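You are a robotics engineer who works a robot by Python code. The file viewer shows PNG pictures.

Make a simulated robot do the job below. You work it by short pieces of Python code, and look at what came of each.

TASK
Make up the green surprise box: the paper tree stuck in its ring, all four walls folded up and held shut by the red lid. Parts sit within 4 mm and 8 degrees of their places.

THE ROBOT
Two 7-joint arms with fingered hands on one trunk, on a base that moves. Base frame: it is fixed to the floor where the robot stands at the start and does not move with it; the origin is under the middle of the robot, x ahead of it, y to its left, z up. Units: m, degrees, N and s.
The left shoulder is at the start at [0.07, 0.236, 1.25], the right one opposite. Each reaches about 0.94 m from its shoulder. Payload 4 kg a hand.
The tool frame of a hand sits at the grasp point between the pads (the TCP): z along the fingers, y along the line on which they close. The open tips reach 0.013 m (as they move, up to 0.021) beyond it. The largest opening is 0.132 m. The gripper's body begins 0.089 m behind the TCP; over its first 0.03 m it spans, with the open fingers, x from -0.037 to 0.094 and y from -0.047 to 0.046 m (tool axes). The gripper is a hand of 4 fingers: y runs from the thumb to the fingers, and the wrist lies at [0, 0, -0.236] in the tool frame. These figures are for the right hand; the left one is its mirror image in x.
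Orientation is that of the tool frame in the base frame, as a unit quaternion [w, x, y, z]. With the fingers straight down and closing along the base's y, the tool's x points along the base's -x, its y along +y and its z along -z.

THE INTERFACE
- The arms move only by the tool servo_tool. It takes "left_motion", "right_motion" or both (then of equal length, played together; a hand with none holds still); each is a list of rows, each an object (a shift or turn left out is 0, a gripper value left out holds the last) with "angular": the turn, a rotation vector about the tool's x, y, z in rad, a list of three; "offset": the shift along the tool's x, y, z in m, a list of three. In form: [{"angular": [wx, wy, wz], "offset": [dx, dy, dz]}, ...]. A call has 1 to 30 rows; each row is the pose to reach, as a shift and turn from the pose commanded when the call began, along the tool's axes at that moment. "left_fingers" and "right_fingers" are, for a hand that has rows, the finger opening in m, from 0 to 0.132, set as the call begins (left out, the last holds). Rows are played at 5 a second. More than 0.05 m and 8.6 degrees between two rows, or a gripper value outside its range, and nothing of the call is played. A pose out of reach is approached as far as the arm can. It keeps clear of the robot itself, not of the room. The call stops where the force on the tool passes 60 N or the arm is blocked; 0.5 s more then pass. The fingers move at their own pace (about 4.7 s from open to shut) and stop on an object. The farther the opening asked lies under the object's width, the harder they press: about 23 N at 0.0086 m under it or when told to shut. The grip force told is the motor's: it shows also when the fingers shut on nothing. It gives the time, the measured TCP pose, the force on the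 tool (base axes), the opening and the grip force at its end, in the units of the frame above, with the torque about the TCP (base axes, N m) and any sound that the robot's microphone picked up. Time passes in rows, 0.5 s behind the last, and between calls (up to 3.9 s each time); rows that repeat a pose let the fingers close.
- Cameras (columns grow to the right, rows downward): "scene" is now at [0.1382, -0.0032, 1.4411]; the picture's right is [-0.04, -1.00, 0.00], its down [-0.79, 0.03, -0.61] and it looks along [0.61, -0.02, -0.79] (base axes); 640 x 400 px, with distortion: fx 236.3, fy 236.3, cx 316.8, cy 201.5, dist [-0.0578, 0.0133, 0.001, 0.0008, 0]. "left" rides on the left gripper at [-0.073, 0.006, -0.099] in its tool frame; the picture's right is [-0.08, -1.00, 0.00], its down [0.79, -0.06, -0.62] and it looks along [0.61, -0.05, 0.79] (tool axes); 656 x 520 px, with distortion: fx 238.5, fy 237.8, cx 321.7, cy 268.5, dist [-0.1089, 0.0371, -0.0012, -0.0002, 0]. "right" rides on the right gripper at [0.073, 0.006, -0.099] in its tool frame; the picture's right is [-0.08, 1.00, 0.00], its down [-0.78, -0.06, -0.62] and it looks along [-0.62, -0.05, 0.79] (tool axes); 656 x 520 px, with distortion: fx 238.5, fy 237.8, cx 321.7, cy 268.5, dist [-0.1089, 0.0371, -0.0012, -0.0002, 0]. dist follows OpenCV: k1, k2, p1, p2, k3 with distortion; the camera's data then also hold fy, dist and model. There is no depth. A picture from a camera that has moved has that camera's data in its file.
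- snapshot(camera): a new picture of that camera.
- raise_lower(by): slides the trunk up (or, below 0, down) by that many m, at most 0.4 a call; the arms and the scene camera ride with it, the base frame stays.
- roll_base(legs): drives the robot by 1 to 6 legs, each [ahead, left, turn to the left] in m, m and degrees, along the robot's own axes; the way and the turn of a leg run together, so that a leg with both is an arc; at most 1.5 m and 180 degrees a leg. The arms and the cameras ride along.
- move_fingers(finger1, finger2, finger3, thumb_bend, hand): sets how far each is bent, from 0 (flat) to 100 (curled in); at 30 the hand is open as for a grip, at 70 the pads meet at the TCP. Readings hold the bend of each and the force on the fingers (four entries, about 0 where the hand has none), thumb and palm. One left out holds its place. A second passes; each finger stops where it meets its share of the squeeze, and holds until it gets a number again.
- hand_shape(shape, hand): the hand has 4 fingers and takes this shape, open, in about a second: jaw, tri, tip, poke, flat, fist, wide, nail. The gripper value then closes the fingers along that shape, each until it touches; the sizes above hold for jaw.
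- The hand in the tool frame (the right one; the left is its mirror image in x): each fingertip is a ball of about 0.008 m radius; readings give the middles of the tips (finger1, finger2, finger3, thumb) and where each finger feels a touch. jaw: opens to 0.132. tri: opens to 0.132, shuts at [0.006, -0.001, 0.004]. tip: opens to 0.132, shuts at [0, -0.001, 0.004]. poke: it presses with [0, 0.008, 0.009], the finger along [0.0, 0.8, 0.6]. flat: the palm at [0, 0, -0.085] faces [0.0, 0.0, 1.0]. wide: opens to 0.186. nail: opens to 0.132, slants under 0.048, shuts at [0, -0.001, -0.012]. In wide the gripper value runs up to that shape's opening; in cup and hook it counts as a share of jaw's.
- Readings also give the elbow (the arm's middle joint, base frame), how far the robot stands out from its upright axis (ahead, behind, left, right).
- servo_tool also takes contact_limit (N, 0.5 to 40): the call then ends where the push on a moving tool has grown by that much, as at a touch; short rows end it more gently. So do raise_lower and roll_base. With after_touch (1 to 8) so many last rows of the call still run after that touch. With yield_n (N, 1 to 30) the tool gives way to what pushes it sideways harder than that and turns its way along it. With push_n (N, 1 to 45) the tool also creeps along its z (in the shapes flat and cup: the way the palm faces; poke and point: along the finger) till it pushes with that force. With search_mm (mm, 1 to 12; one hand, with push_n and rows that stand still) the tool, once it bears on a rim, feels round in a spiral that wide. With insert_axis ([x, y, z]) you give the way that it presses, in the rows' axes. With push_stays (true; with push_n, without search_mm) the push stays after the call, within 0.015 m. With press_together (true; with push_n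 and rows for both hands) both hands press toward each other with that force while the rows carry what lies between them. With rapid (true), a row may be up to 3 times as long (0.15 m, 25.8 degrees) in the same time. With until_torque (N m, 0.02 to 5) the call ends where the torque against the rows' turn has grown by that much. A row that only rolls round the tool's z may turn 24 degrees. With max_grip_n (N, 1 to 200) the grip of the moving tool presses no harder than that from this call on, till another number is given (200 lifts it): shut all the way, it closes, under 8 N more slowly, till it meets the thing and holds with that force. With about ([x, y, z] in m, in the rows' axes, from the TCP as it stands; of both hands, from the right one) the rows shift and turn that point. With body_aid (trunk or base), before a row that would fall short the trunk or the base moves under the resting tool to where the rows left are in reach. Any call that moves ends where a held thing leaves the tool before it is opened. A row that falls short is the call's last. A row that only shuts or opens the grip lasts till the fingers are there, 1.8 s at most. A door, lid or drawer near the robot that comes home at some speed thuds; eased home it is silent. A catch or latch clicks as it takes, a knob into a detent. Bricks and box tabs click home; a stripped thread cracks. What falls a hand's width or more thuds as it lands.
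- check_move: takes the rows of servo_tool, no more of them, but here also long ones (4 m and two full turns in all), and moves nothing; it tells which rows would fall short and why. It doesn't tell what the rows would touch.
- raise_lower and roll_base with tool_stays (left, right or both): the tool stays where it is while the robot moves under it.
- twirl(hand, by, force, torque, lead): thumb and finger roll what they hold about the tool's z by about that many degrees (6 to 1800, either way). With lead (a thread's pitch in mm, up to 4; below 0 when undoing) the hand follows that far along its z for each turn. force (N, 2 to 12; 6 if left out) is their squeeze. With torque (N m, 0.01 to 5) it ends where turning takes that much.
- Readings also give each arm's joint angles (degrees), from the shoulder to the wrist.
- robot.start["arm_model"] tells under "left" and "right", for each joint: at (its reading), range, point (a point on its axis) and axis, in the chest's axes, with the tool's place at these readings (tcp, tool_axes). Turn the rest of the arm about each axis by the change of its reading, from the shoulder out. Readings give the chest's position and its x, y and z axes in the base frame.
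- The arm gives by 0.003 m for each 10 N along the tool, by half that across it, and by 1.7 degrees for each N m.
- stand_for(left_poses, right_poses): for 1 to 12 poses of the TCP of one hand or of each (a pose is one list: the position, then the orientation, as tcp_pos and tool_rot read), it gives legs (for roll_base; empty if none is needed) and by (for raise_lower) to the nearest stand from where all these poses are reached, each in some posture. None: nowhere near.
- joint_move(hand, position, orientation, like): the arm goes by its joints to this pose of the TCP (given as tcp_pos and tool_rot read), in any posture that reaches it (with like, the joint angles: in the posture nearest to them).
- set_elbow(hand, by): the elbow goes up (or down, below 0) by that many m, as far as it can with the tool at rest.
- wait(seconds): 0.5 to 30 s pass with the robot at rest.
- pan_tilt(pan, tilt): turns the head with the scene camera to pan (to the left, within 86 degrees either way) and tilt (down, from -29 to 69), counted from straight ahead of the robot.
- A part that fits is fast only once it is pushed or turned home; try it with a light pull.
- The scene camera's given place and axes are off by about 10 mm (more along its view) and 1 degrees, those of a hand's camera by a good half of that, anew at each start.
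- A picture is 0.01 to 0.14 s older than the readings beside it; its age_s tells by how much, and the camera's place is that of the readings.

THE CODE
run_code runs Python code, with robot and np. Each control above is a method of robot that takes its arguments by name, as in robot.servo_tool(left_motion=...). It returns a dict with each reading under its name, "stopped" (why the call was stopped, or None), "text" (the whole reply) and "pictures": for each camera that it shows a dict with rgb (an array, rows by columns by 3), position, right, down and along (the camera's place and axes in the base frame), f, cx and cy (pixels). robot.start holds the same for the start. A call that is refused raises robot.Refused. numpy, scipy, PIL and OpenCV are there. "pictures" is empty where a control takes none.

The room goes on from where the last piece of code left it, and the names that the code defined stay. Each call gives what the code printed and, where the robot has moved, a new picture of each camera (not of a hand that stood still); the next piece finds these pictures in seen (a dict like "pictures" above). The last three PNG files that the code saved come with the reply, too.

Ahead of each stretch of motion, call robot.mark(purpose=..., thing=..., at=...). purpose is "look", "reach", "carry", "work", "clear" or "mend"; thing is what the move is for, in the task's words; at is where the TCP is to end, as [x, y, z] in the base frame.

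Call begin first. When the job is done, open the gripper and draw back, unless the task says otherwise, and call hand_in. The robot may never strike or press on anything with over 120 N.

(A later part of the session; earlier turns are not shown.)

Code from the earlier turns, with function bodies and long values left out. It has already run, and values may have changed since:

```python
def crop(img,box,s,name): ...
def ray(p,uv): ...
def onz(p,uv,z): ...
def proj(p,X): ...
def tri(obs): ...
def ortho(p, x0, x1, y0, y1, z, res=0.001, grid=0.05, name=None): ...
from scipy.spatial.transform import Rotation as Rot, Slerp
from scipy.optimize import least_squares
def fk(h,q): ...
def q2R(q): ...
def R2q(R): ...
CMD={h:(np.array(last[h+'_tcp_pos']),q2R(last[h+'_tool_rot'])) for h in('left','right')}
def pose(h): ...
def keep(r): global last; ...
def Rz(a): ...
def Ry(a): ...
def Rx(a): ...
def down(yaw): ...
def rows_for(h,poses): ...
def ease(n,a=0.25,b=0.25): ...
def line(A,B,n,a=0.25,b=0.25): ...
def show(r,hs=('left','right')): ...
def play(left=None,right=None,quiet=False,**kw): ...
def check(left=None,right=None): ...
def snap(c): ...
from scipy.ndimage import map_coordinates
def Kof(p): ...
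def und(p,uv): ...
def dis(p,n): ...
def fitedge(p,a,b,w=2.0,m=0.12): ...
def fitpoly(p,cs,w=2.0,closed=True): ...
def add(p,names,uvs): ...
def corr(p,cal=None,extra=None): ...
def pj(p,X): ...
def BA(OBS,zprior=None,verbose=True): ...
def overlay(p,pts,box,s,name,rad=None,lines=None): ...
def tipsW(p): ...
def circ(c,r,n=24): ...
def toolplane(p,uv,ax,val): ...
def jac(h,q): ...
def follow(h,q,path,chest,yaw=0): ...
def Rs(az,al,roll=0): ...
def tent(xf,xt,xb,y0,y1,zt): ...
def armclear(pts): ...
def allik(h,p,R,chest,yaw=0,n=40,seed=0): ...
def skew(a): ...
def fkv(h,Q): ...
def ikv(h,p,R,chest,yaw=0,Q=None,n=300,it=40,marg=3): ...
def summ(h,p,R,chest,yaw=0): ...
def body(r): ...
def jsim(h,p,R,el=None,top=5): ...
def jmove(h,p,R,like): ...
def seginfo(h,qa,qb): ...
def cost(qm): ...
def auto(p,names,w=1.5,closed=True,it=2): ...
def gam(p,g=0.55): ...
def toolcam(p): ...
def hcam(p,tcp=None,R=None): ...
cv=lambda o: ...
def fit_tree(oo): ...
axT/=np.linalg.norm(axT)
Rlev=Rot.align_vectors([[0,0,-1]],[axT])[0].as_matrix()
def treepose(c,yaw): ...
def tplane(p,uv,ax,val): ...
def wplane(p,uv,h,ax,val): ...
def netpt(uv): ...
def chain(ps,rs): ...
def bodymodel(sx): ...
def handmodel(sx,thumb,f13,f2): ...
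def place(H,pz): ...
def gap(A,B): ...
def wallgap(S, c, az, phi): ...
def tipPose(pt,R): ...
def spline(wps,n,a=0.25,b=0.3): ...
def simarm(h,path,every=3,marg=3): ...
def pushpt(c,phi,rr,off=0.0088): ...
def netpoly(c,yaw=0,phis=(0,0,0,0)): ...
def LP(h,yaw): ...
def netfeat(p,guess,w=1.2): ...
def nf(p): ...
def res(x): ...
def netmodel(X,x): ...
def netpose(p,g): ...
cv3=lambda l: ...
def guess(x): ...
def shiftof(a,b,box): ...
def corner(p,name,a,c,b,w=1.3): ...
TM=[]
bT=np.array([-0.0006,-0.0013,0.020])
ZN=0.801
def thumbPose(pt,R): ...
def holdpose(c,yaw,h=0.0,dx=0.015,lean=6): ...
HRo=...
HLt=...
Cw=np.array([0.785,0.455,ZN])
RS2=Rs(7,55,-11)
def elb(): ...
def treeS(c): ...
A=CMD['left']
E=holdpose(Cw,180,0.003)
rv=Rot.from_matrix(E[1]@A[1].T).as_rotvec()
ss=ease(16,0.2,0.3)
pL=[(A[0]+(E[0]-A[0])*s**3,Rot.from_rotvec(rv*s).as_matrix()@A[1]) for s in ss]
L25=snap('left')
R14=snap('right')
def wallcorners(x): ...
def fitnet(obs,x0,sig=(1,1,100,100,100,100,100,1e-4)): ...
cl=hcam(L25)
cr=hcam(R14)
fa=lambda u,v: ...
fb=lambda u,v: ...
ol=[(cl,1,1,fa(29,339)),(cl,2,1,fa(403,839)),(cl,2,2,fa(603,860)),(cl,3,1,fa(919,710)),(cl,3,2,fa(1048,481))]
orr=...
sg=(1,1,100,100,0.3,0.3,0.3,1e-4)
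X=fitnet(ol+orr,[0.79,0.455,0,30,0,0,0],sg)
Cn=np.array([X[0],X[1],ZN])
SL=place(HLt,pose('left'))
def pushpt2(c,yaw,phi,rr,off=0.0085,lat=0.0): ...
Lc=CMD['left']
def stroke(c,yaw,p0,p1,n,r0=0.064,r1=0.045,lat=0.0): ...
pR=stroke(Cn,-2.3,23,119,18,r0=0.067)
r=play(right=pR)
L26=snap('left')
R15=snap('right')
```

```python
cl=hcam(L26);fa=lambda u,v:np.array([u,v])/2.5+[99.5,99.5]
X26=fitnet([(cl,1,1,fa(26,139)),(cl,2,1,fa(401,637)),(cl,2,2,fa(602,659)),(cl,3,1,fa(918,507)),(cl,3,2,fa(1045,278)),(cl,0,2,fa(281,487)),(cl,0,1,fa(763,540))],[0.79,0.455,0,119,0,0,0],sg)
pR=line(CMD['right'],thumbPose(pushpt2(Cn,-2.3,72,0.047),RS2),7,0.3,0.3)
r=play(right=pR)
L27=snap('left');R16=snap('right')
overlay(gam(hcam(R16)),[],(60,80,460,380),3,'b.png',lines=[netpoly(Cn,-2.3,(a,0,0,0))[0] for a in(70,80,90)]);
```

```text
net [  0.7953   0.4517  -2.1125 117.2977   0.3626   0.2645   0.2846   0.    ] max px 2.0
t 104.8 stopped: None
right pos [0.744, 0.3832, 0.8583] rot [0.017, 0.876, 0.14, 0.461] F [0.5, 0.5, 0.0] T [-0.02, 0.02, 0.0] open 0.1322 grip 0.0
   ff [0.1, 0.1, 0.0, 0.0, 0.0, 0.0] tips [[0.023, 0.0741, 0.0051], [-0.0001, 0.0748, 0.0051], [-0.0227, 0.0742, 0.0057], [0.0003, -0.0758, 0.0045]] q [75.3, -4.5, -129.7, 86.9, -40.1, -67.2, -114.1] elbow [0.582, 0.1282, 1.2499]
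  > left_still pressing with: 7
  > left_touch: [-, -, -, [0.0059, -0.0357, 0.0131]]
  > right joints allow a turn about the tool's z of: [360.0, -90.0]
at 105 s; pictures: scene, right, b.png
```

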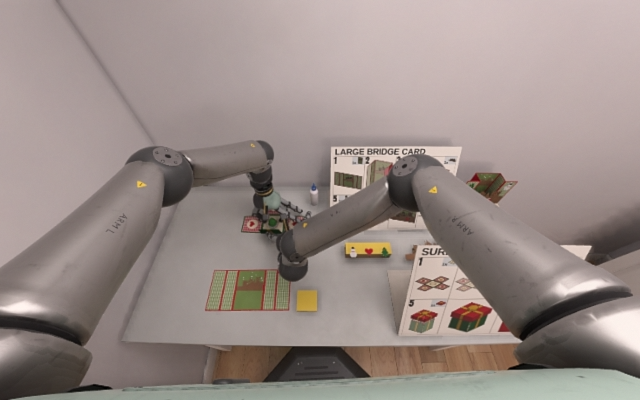

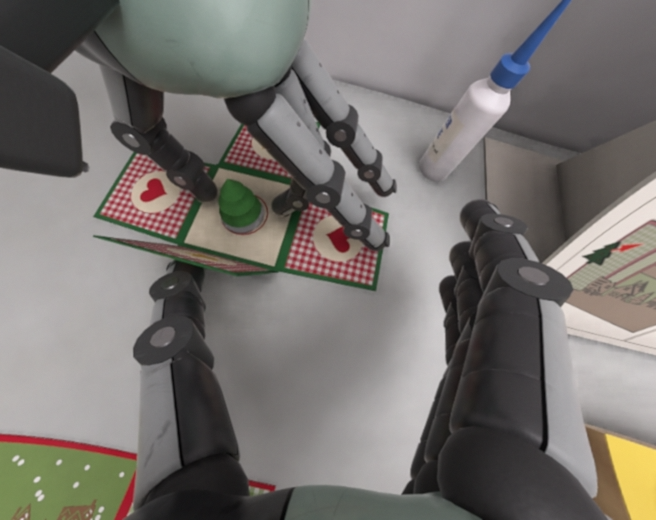

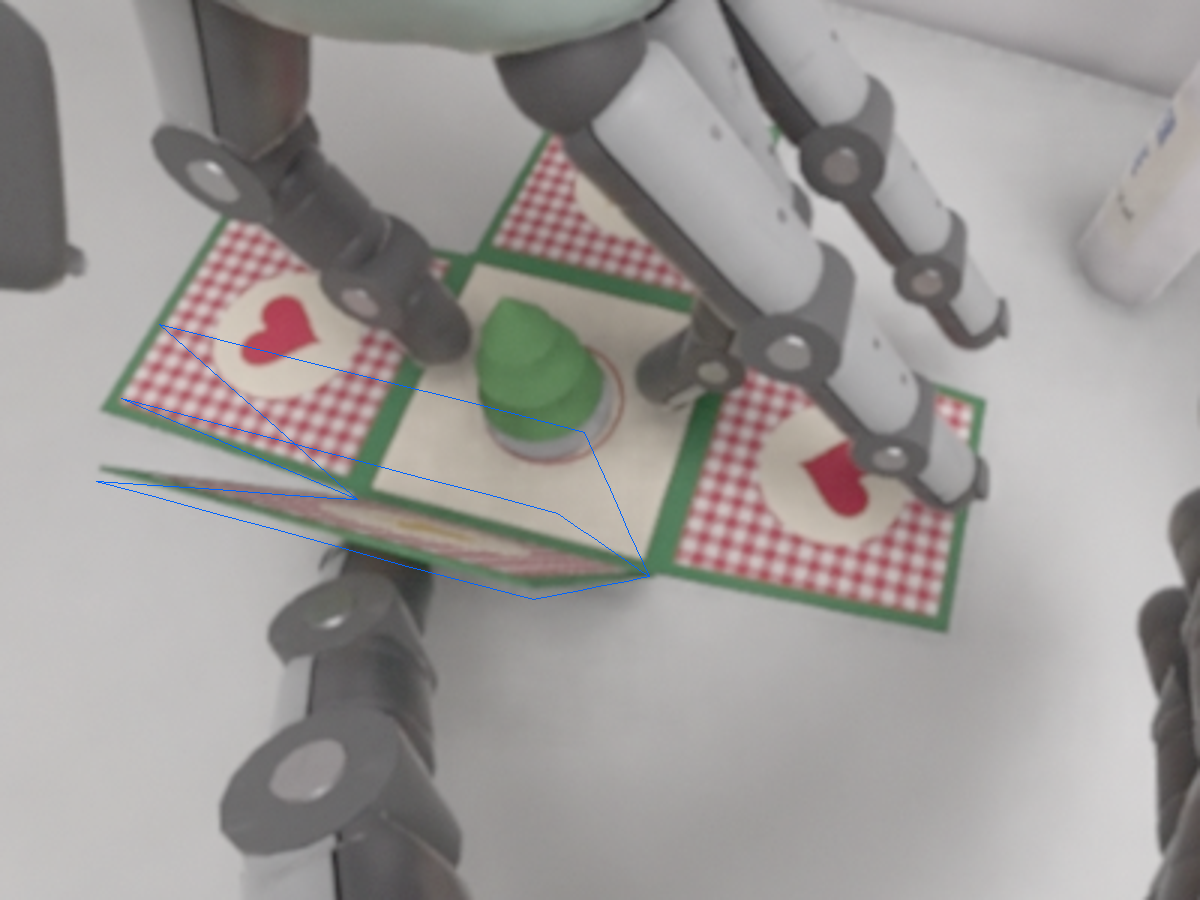

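```python
robot.mark(purpose='clear',thing='first wall of the box',at=[0.70,0.382,0.84])
pR=line(CMD['right'],thumbPose(pushpt2(Cn,-2.3,38,0.058),RS2),6,0.3,0.3)
r=play(right=pR)
L28=snap('left');R17=snap('right')
overlay(gam(hcam(R17)),[],(60,40,460,340),3,'b.png',lines=[netpoly(Cn,-2.3,(a,0,0,0))[0] for a in(50,60,70)]);
```

```text
t 106.4 stopped: None
right pos [0.7159, 0.3847, 0.8454] rot [0.017, 0.876, 0.14, 0.461] F [0.4, 0.0, 0.4] T [0.03, -0.01, 0.0] open 0.1322 grip 0.0
   ff [0.0, 0.0, 0.0, 0.1, 0.0, 0.1] tips [[0.023, 0.0741, 0.0051], [-0.0001, 0.0748, 0.0051], [-0.0227, 0.0742, 0.0057], [0.0003, -0.0758, 0.0045]] q [72.2, -4.8, -129.4, 88.0, -41.7, -71.2, -112.8] elbow [0.5766, 0.1313, 1.233]
  > left_still pressing with: 7
  > left_touch: [-, -, -, [0.0053, -0.0353, 0.0142]]
  > right joints allow a turn about the tool's z of: [360.0, -90.0]
at 106 s; pictures: scene, right, b.png
```

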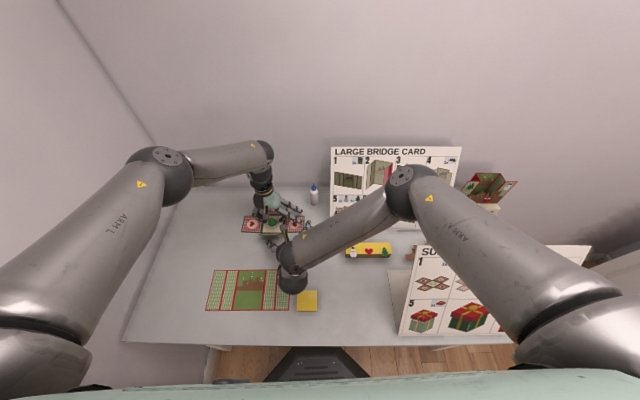

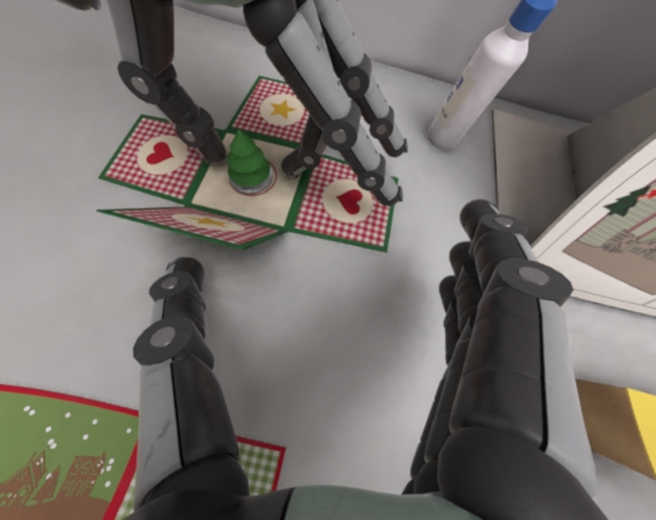

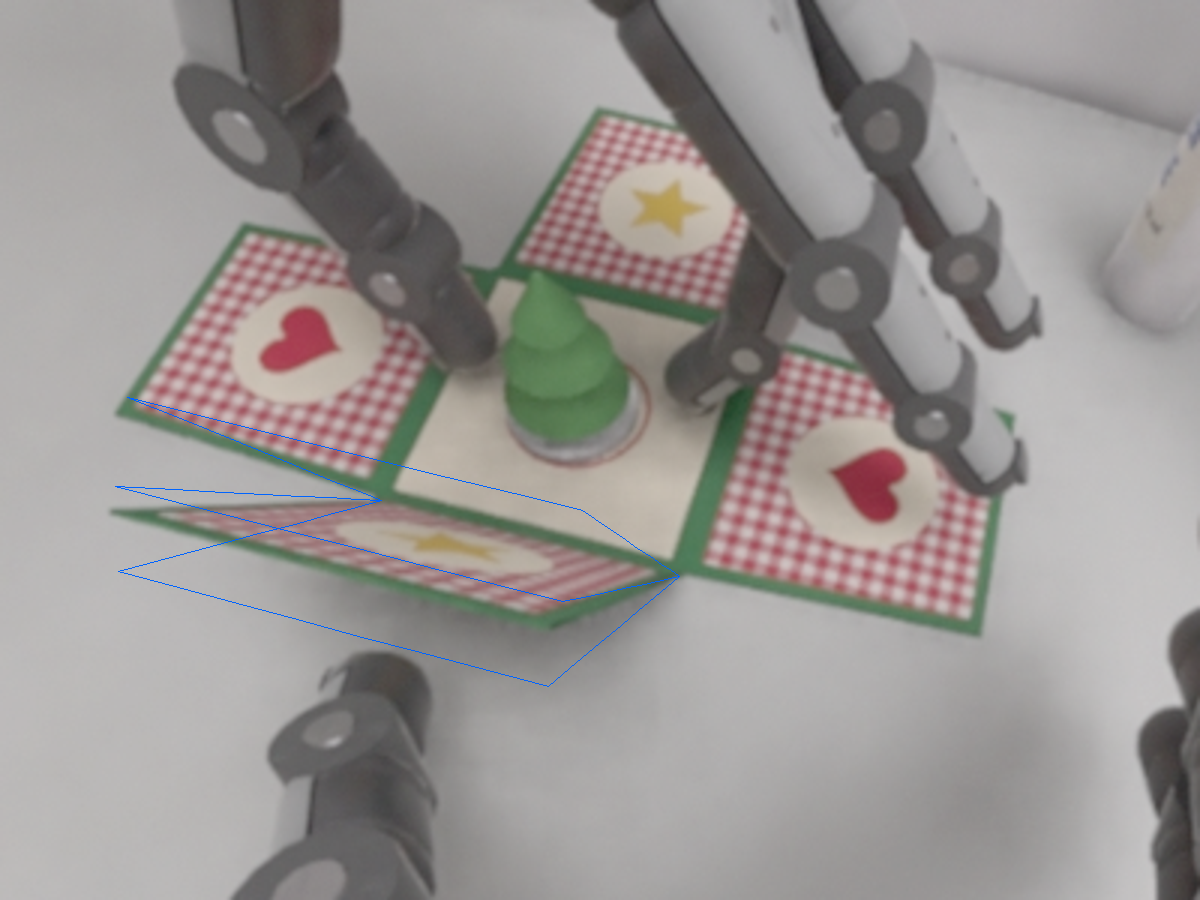

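```python
Cn=np.array([0.7938,0.4523,ZN]);E=treepose(Cn+[-0.0008,0.0002,0],177.8)
robot.mark(purpose='reach',thing='paper tree',at=E[0].tolist())
Rcmd=holdpose(Cw,180)[1]
CMD['left']=(np.array([0.8014,0.4522,0.8148]),Rcmd)
A=CMD['left']
pL=[(A[0]+[0,0,0.003],A[1]),(A[0]+[0,0,0.0055],A[1])]+line((A[0]+[0,0,0.006],A[1]),E,5,0.2,0.4)
Cw=np.array([0.780,0.455,ZN])
rdy=thumbPose([Cw[0]-0.139,Cw[1],ZN+0.016],RS2)
pR=line(CMD['right'],rdy,7)
simarm('right',pR,6)
r=play(left=pL,right=pR);elb()
L29=snap('left')
print(E[0],R2q(E[1]))
tc=toolcam(L29)
overlay(gam(tc),[bT+axT*0.0451],(220,160,420,320),6,'a.png',lines=[bT+(circ([0,0,0],r_)+[0,0,-h_])@Rlev for h_,r_ in TM[:4]]);
```

```text
0 [0.713 0.384 0.843] [  71.   -5. -130.   87.  -41.  -71. -113.] [0.58 0.13 1.23] (0.072, 0.217) arm-arm 0.25
6 [0.655 0.382 0.831] [  64.   -3. -127.   91.  -46.  -81. -112.] [0.56 0.12 1.19] (0.043, 0.258) arm-arm 0.29
t 108.1 stopped: None
left pos [0.7908, 0.4538, 0.8196] rot [0.034, 0.999, -0.016, -0.006] F [-0.9, 0.4, 0.3] T [-0.01, -0.03, 0.0] open 0.0436 grip 0.1
   ff [0.0, 0.0, 0.0, 0.0, 0.0, 0.0] tips [[-0.0231, 0.1003, -0.0091], [-0.0002, 0.0302, 0.0051], [0.0234, 0.1028, -0.0127], [-0.0005, -0.032, 0.0037]] q [81.5, 14.2, -123.2, 60.1, -52.2, 12.2, 50.1] elbow [0.5931, 0.6083, 1.2881]
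right pos [0.6546, 0.3828, 0.8336] rot [0.017, 0.876, 0.14, 0.461] F [-0.2, 0.5, 0.0] T [0.01, 0.04, 0.03] open 0.1322 grip 0.0
   ff [0.0, 0.0, 0.1, 0.0, 0.1, 0.1] tips [[0.023, 0.0741, 0.0051], [-0.0001, 0.0748, 0.0051], [-0.0227, 0.0742, 0.0057], [0.0003, -0.0758, 0.0045]] q [64.7, -3.0, -126.0, 92.4, -47.2, -81.5, -111.2] elbow [0.5588, 0.1205, 1.1922]
  > left joints allow a turn about the tool's z of: [240.0, -150.0]
  > right joints allow a turn about the tool's z of: [360.0, -90.0]
right arm clear of cards (0.042, 0.26)
[0.7938 0.4525 0.821 ] [0.032843116516726965, 0.9992605148863134, -0.019186782068174035, -0.005623209090629673]
at 108 s; pictures: scene, right, left, a.png
```

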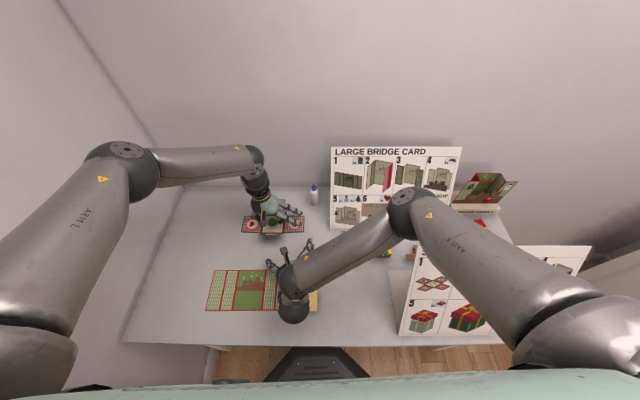

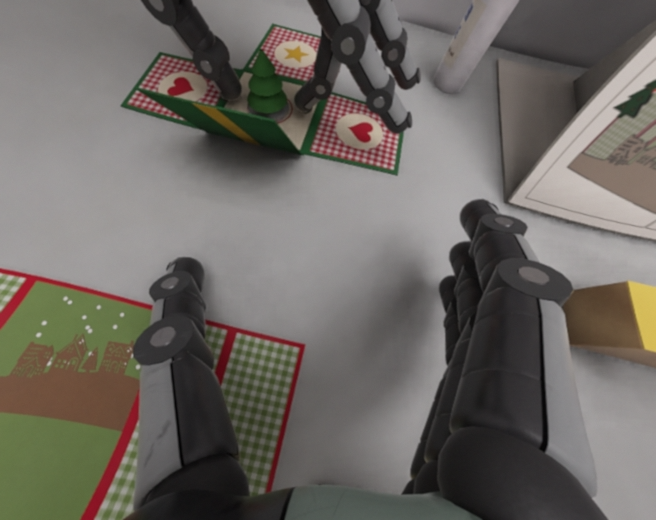

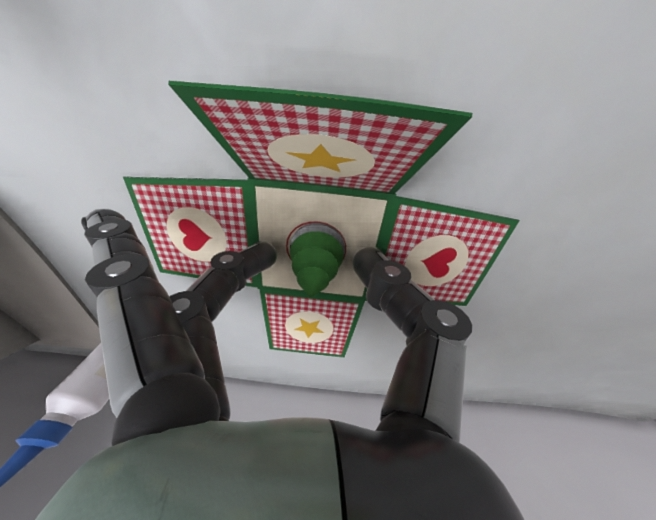

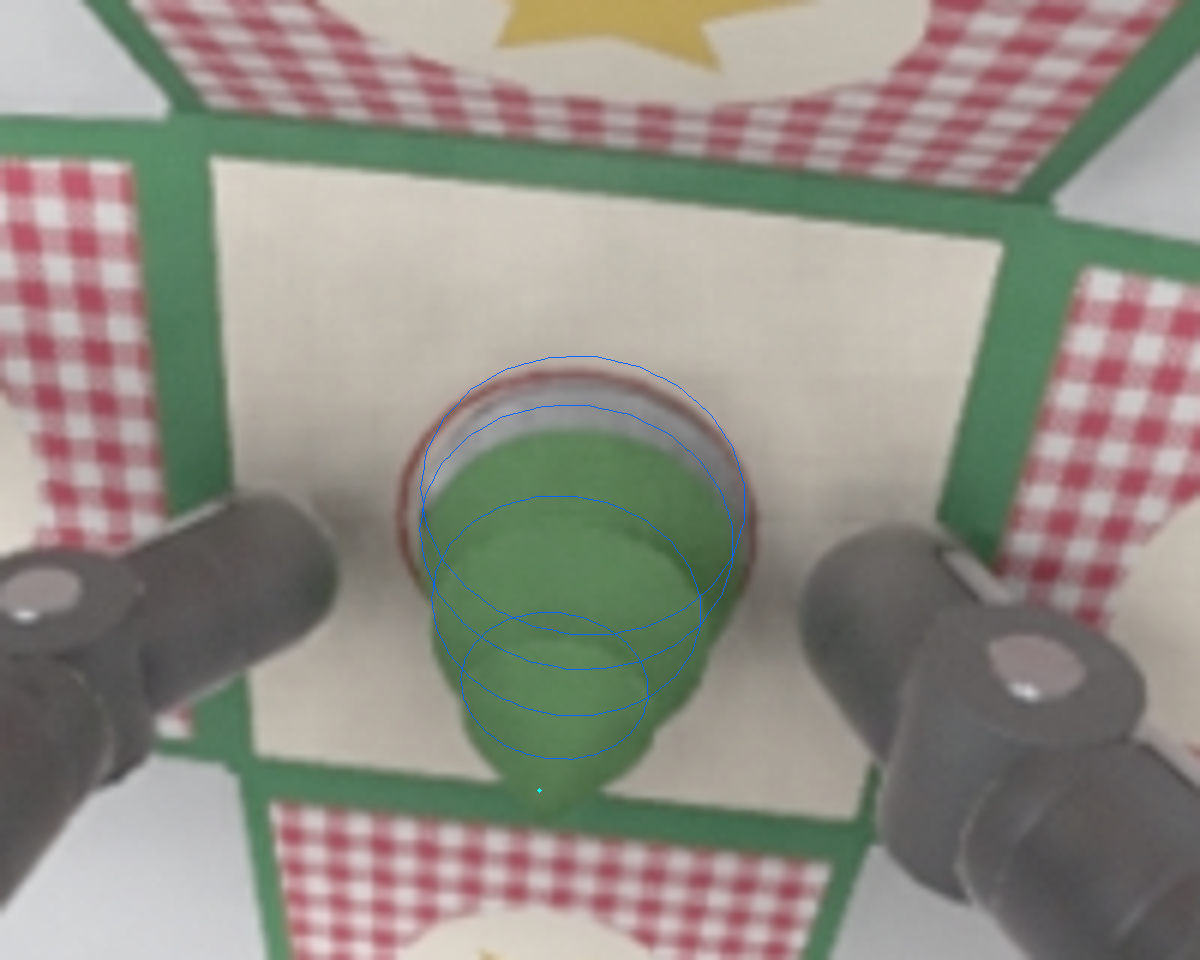

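```python
CMD['left']=(np.array([0.7911,0.4532,0.8197]),E[1])
A=CMD['left'];B=(A[0]+[0.0022,0.0003,0.0011],A[1])
r=play(left=line(A,B,2,0,0)+[B]*8,left_fingers=0.0,max_grip_n=5)
r=keep(robot.set_elbow(hand='right',by=0.025));show(r,['right']);elb()
L30=snap('left');tc=toolcam(L30)
overlay(gam(tc),[bT+axT*0.0451],(220,160,420,320),6,'a.png',lines=[bT+(circ([0,0,0],r_)+[0,0,-h_])@Rlev for h_,r_ in TM[:4]]);
```

```text
t 110.6 stopped: None
left pos [0.7941, 0.4533, 0.8207] rot [0.034, 0.999, -0.016, -0.008] F [0.7, 0.0, 1.5] T [0.02, 0.02, 0.03] open 0.0225 grip 5.3
   ff [0.0, 4.1, 0.0, 0.0, 4.0, 0.0] tips [[-0.0226, 0.0881, -0.0024], [-0.0001, 0.0187, 0.0047], [0.0229, 0.0834, 0.0006], [0.0001, -0.02, 0.0038]] q [81.6, 13.9, -123.2, 59.5, -52.4, 12.6, 49.9] elbow [0.5919, 0.6092, 1.2896]
  > left_mean force: [0.2, 0.02, 0.69]
  > left_touch: [-, [-0.0011, 0.0142, 0.0062], -, [-0.0007, -0.0139, 0.0074]]
  > right_mean force: [0.02, 0.07, -0.11]
  > left joints allow a turn about the tool's z of: [240.0, -150.0]
t 111.6 stopped: None
right pos [0.6559, 0.3842, 0.834] rot [0.015, 0.876, 0.141, 0.46] F [-0.4, 0.3, 0.1] T [-0.02, 0.01, 0.03] open 0.1322 grip 0.1
   ff [0.1, 0.0, 0.0, 0.0, 0.0, 0.1] tips [[0.023, 0.0741, 0.0051], [-0.0001, 0.0748, 0.0051], [-0.0227, 0.0742, 0.0057], [0.0003, -0.0758, 0.0045]] q [68.7, -13.2, -133.2, 88.5, -67.9, -74.1, -82.0] elbow [0.558, 0.18, 1.2156]
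  > left_touch: [-, [-0.0011, 0.014, 0.0067], -, [-0.0013, -0.0143, 0.0084]]
right arm clear of cards (0.091, 0.26)
at 112 s; pictures: scene, left, a.png
```

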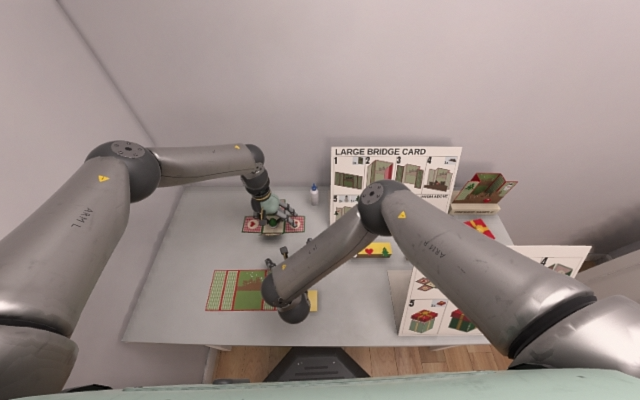

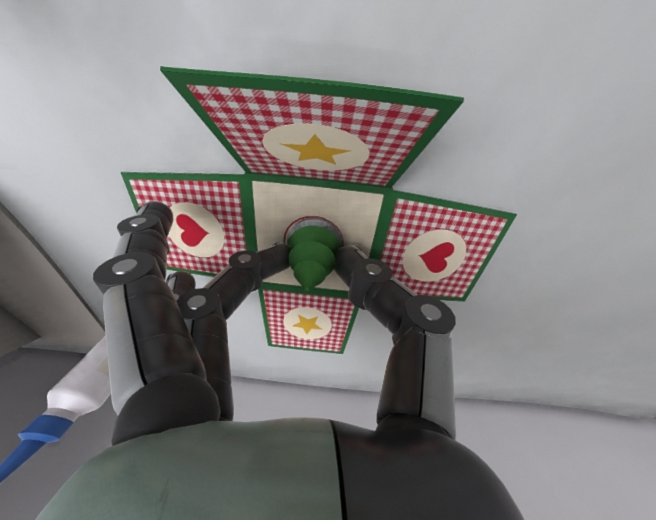

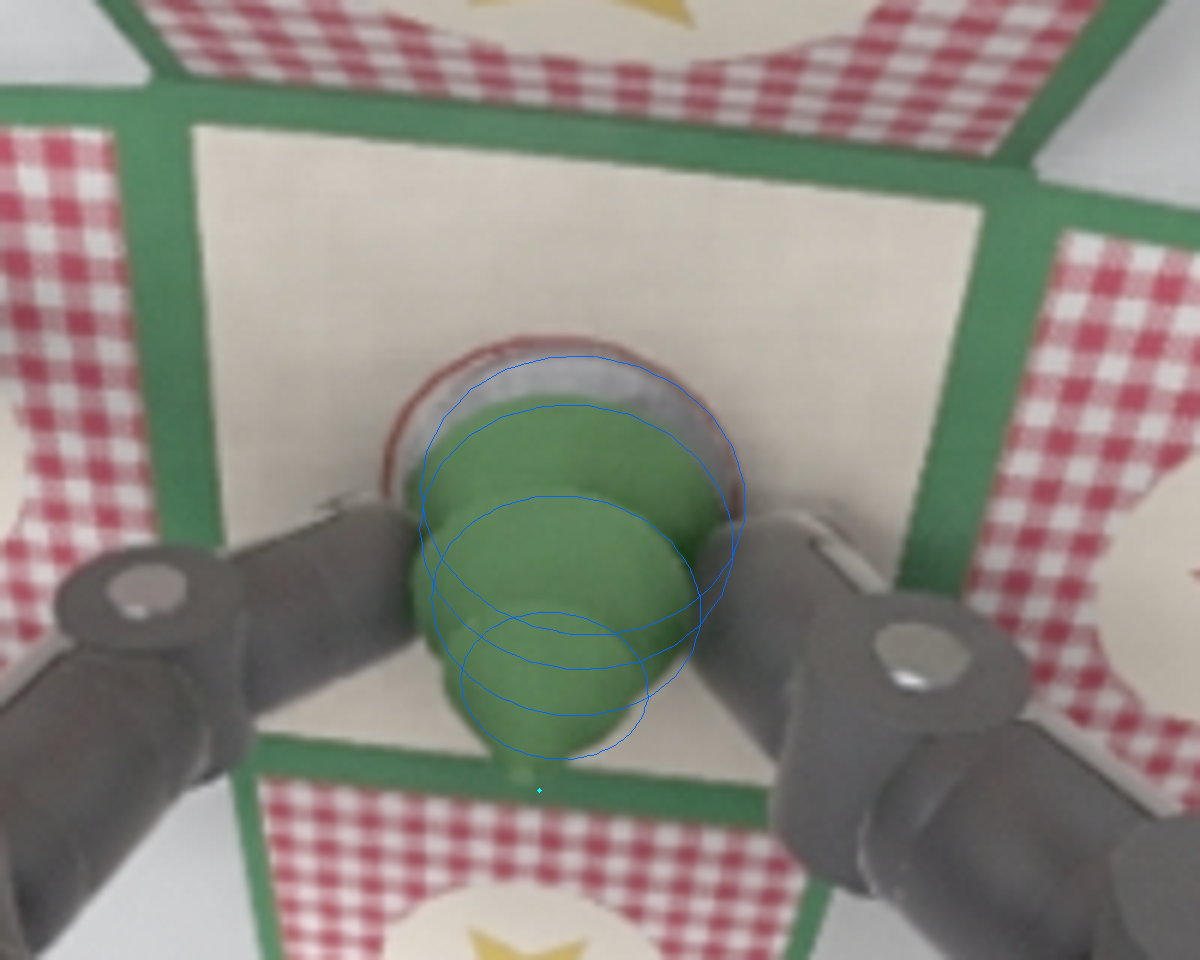

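```python
def netP(c,yaw,tilt,b):
    R=Ry(tilt)@down(yaw)@Rlev;return (np.array(c)-R@b,R)
bN=np.array([-0.0007,0.0001,0.020])   # net centre in the tool frame
Ef=netP(Cw+[0,0,0.017],0,9,bN)
robot.mark(purpose='carry',thing='box net with the tree',at=Ef[0].tolist())
A=CMD['left'];B=(A[0]+[0,0,0.008],A[1])
r=play(left=line(A,B,4,0.6,0))
L31=snap('left');sft=shiftof(L30,L31,(400,205,500,290));print(sft)
if abs(sft[0])+abs(sft[1])<3 and not r['stopped']:
    c0_=B[0]+B[1]@bN
    pL=[netP(c0_+(Cw+[0,0,0.017]-c0_)*[s,s,min(1,2*s)],177.8*(1-s),9*np.clip((s-0.6)/0.4,0,1),bN) for s in ease(27,0.15,0.2)]
    r=play(left=pL)
L32=snap('left');R18=snap('right')
def netpoly3(c,R,phis): return [c+np.array(l)@R.T for l in netpoly(np.zeros(3),0,phis)]
overlay(gam(hcam(R18)),[],(60,10,460,310),3,'b.png',lines=netpoly3(Cw+[0,0,0.017],Ry(9),(0,0,57,0)))
overlay(gam(hcam(L32)),tipsW(R18)[3:],(80,40,560,440),2.5,'a.png',0.008,lines=netpoly3(Cw+[0,0,0.017],Ry(9),(0,0,57,0)));
```

```text
t 112.9 stopped: None
left pos [0.795, 0.4559, 0.8293] rot [0.034, 0.999, -0.016, -0.008] F [0.6, -0.8, -0.4] T [0.01, 0.02, 0.0] open 0.0219 grip 4.9
   ff [0.0, 3.7, 0.1, 0.0, 3.4, 0.0] tips [[-0.0224, 0.0835, 0.001], [-0.0001, 0.0187, 0.0047], [0.0229, 0.0824, 0.0021], [-0.0001, -0.0193, 0.0034]] q [82.4, 14.6, -122.8, 60.7, -53.1, 12.5, 50.1] elbow [0.5937, 0.6106, 1.2971]
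  > left_touch: [-, [-0.0005, 0.0141, 0.0063], -, [-0.0014, -0.0131, 0.0061]]
  > left joints allow a turn about the tool's z of: [240.0, -150.0]
[-1.85 -4.85  0.92]
at 113 s; pictures: scene, left, b.png, a.png
```

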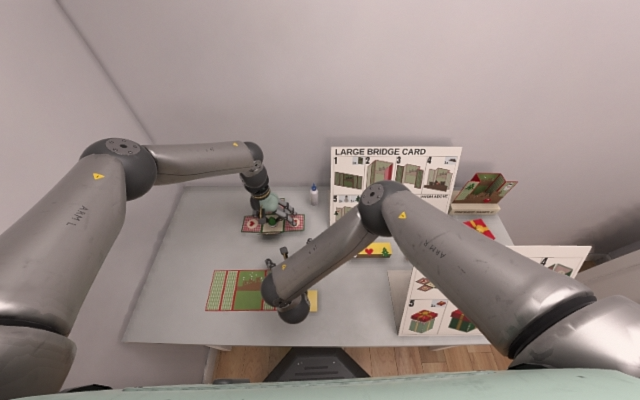

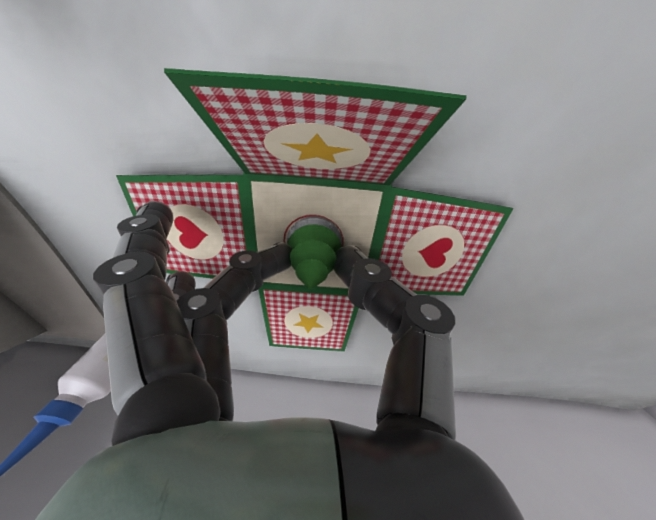

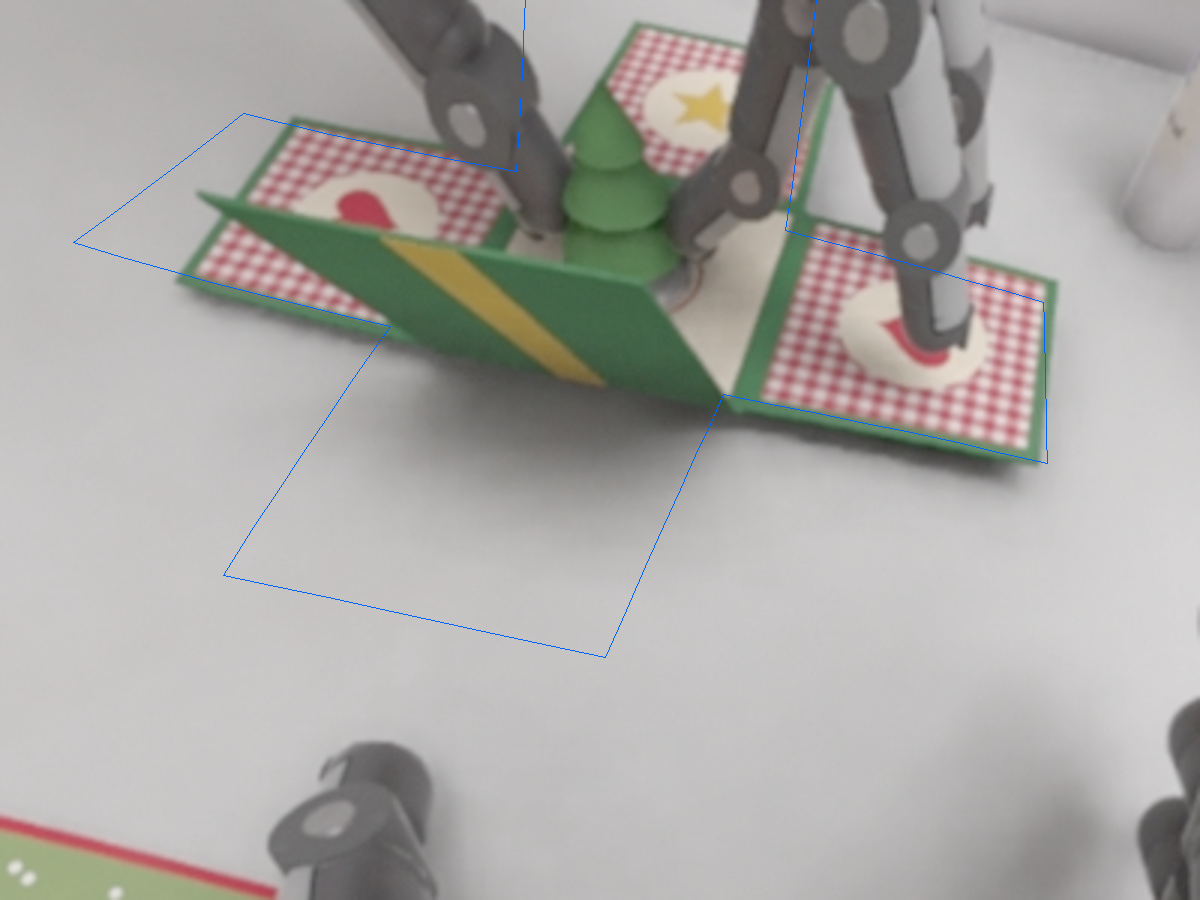

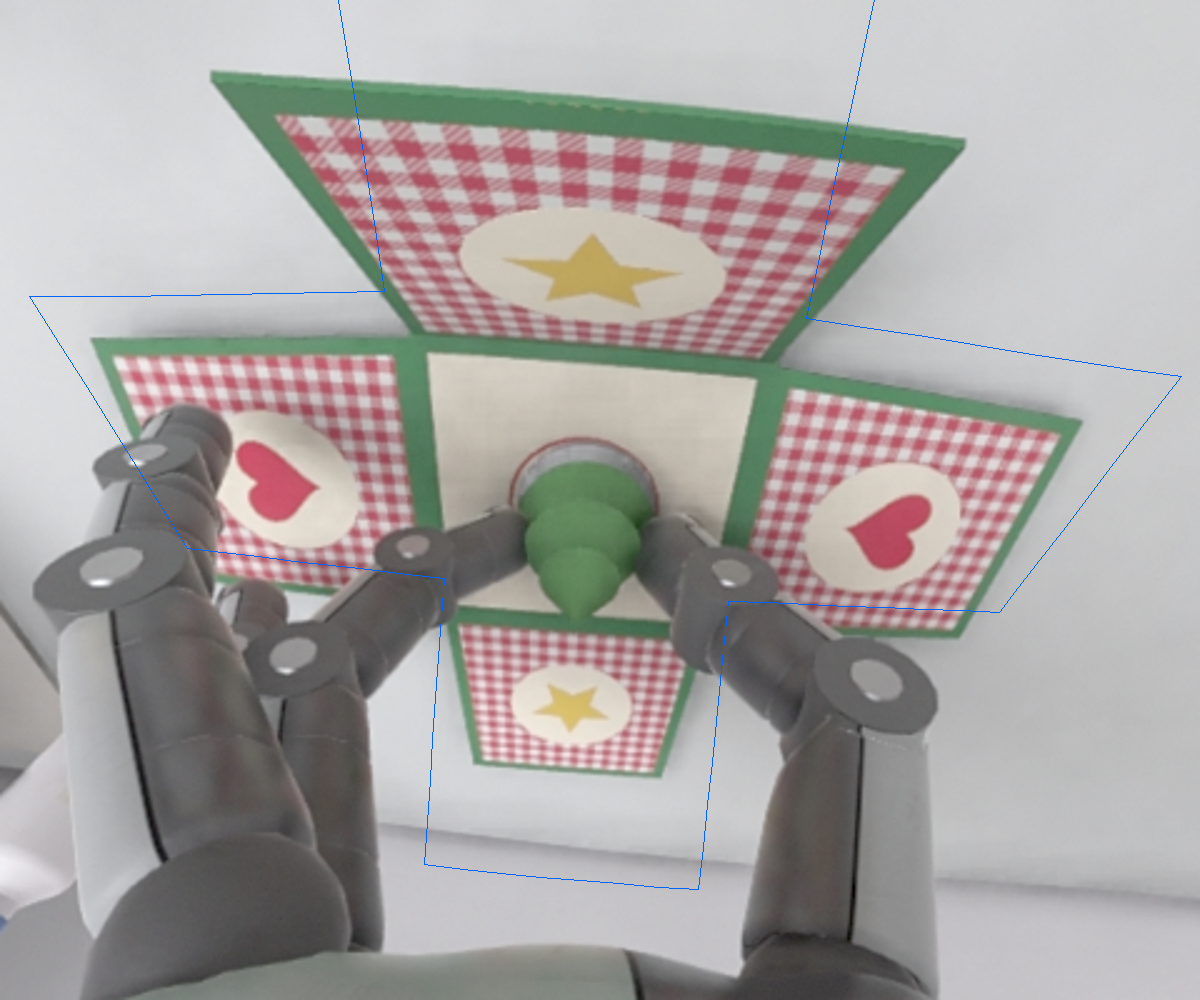

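```python
def green(p):
    g=p['rgb'].astype(np.float32)+4
    return (g[...,1]-np.maximum(g[...,0],g[...,2]))/g[...,1], g.max(2)
def netedges(x,R0_):
    R=Rot.from_rotvec(np.radians(x[3:6])).as_matrix()@R0_
    return np.array(netpoly3(np.array(x[:3]),R,x[6:10])),R
def edgefit(cams,c,R,phis,sig,ws=(9,6,4,3,2,2),verbose=True):
    x0=np.r_[c,0,0,0,phis].astype(float);x=x0.copy();sig=np.array(sig,float);G=[green(p) for p in cams]
    for w in ws:
        W,_=netedges(x,R);meas=[]
        for ci,(p,(gi,br)) in enumerate(zip(cams,G)):
            for k in range(4):
                cen=pj(p,W[k].mean(0))[0]
                for j in range(3):
                    for t in np.linspace(0.08,0.92,12):
                        X=W[k,j]*(1-t)+W[k,j+1]*t
                        if (X-p['position'])@p['along']<0.55*np.linalg.norm(X-p['position']):continue
                        uv,uv2=pj(p,[X,X+(W[k,j+1]-W[k,j])*0.02]);d=uv2-uv;n=np.array([-d[1],d[0]])/np.linalg.norm(d)
                        if n@(uv-cen)<0:n=-n
                        if not(8<uv[0]<gi.shape[1]-8 and 8<uv[1]<gi.shape[0]-8):continue
                        o=np.arange(-w-2,w+2.01,0.25);q=uv+o[:,None]*n
                        v=map_coordinates(gi,[q[:,1],q[:,0]],order=1);b=map_coordinates(br,[q[:,1],q[:,0]],order=1)
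                        sc=(v[:-16]-v[16:])*(v[:-16]>0.15)*(v[16:]<0.12)*(b[16:]>b[:-16]+5)
                        if sc.max()<0.14:continue
                        i=sc.argmax();lo=max(0,i-2);seg=map_coordinates(p['rgb'][...,0].astype(np.float32),[q[lo:i+19,1],q[lo:i+19,0]],order=1);gr=np.maximum(np.diff(seg),0)**2
                        if gr.sum()<=0:continue
                        oo=gr@(o[lo:i+19][:-1]+0.125)/gr.sum();meas.append((ci,k,j,t,*(uv+oo*n),*n))
        M=np.array(meas);ci,k,j=M[:,:3].T.astype(int);t=M[:,3:4]
        def res(x):
            W,_=netedges(x,R);X=W[k,j]*(1-t)+W[k,j+1]*t;uv=np.zeros((len(X),2))
            for a,p in enumerate(cams):
                if (ci==a).any(): uv[ci==a]=pj(p,X[ci==a])
            return np.r_[((uv-M[:,4:6])*M[:,6:8]).sum(1),(x-x0)/sig]
        so=least_squares(res,x,x_scale=[0.001]*3+[1]*7,loss='soft_l1',f_scale=max(0.4,w/5));x=so.x
    W,Rr=netedges(x,R)
    if verbose:print('c',x[:3],'drot',x[3:6].round(1),'phis',x[6:].round(1),'n',np.bincount(k,minlength=4),'med px',np.median(np.abs(so.fun[:-10])).round(2))
    return x[:3],Rr,x[6:],W
SG6=[0.01]*3+[5]*3+[1]*4
Rrel=(down(180)@Rlev).T
tc=toolcam(L32)
bN,RN,ph,W=edgefit([tc],bN,Rrel,(57,0,0,0),[0.01]*3+[5]*3+[5,1,1,1])
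overlay(gam(tc),[],(80,40,560,440),2.5,'a.png',lines=list(W));
edgefit([toolcam(L30)],bN,Rrel,(57,0,0,0),[0.01]*3+[5]*3+[5,1,1,1]);
```

```text
c [-0.0012  0.001   0.0203] drot [-1.8 -0.1 -0.5] phis [56.4  0.4  0.9  0.9] n [36 19 31 28] med px 0.1
c [-0.0006  0.001   0.0196] drot [0.1 0.  0.2] phis [56.1  0.3  1.1  0.8] n [36 20 30 27] med px 0.14
at 113 s; pictures: a.png
```

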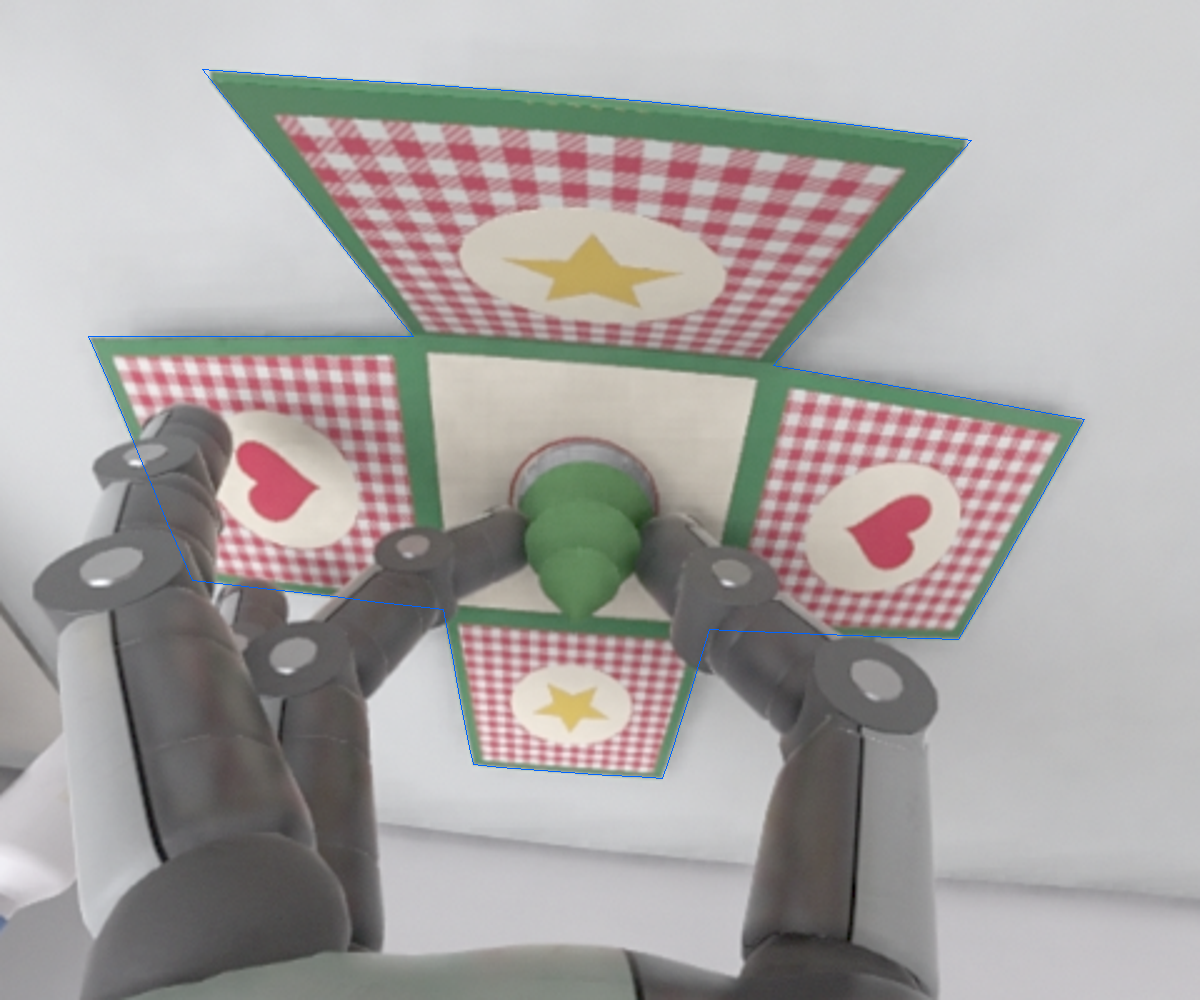

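```python
def handfor(c,Rnet):
    R=Rnet@RN.T;return (np.array(c)-R@bN,R)
def turnnet(c1,yaw1,dyaw,tilt,n):
    A=CMD['left'];c0_=A[0]+A[1]@bN;Rn0=A[1]@RN
    e=Rot.from_matrix(Rz(yaw1-dyaw).T@Rn0).as_rotvec()
    return [handfor(c0_+(c1-c0_)*[s,s,min(1,2.5*s)],Ry(tilt*np.clip((s-0.6)/0.4,0,1))@Rz(yaw1-dyaw*(1-s))@Rot.from_rotvec(e*max(0,1-2.5*s)).as_matrix()) for s in ease(n,0.15,0.2)]
print(CMD['left'][0],pose('left')[0]);CMD['left']=(CMD['left'][0]+[0.001,0.0007,0.0002],CMD['left'][1])
pL=turnnet(Cw+[0,0,0.018],-180,-180,9,28)
check(left=pL)
r=play(left=pL)
L33=snap('left');R19=snap('right')
bN,RN,ph,W=edgefit([toolcam(L33)],bN,RN,(56,0,0,0),[0.01]*3+[5]*3+[5,1,1,1])
cN_=L33['tcp']+L33['R']@bN;RW=L33['R']@RN;print(cN_,Rot.from_matrix(RW@Rz(180)).as_rotvec(degrees=True),tipsW(R19)[3])
overlay(gam(hcam(R19)),[],(60,10,460,310),3,'b.png',lines=netpoly3(cN_,RW,ph))
overlay(gam(hcam(L33)),tipsW(R19)[3:],(80,40,560,440),2.5,'a.png',0.008,lines=netpoly3(cN_,RW,ph));
```

```text
[0.7933 0.4535 0.8288] [0.795  0.4559 0.8293]
every row is in reach
left fingertips at the last pose, as now bent (base frame): [[0.805, 0.536, 0.837], [0.781, 0.472, 0.834], [0.759, 0.535, 0.842], [0.781, 0.433, 0.835]]
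t 118.6 stopped: None
left pos [0.7824, 0.4522, 0.8391] rot [-0.074, 0.003, 0.997, 0.014] F [-0.3, 0.0, 0.6] T [-0.01, 0.0, -0.01] open 0.022 grip 4.8
   ff [0.1, 3.7, 0.0, 0.0, 3.7, 0.0] tips [[-0.0224, 0.0835, 0.001], [-0.0001, 0.0187, 0.0047], [0.0229, 0.0824, 0.0021], [0.0008, -0.0192, 0.0028]] q [83.2, 5.3, -129.0, 50.3, -60.4, 23.8, -129.2] elbow [0.598, 0.5572, 1.2963]
  > left_touch: [-, [-0.0014, 0.0134, 0.0063], -, [-0.0005, -0.0132, 0.0063]]
  > left joints allow a turn about the tool's z of: [50.0, -330.0]
c [-0.0025  0.0011  0.02  ] drot [-0.2  0.6 -0. ] phis [57.8  0.   0.2  1.1] n [32 19 25 27] med px 0.36
[0.7819 0.4538 0.8189] [-0.0324  9.5671  0.3058] [0.6409 0.456  0.8181]
at 119 s; pictures: scene, left, b.png, a.png
```

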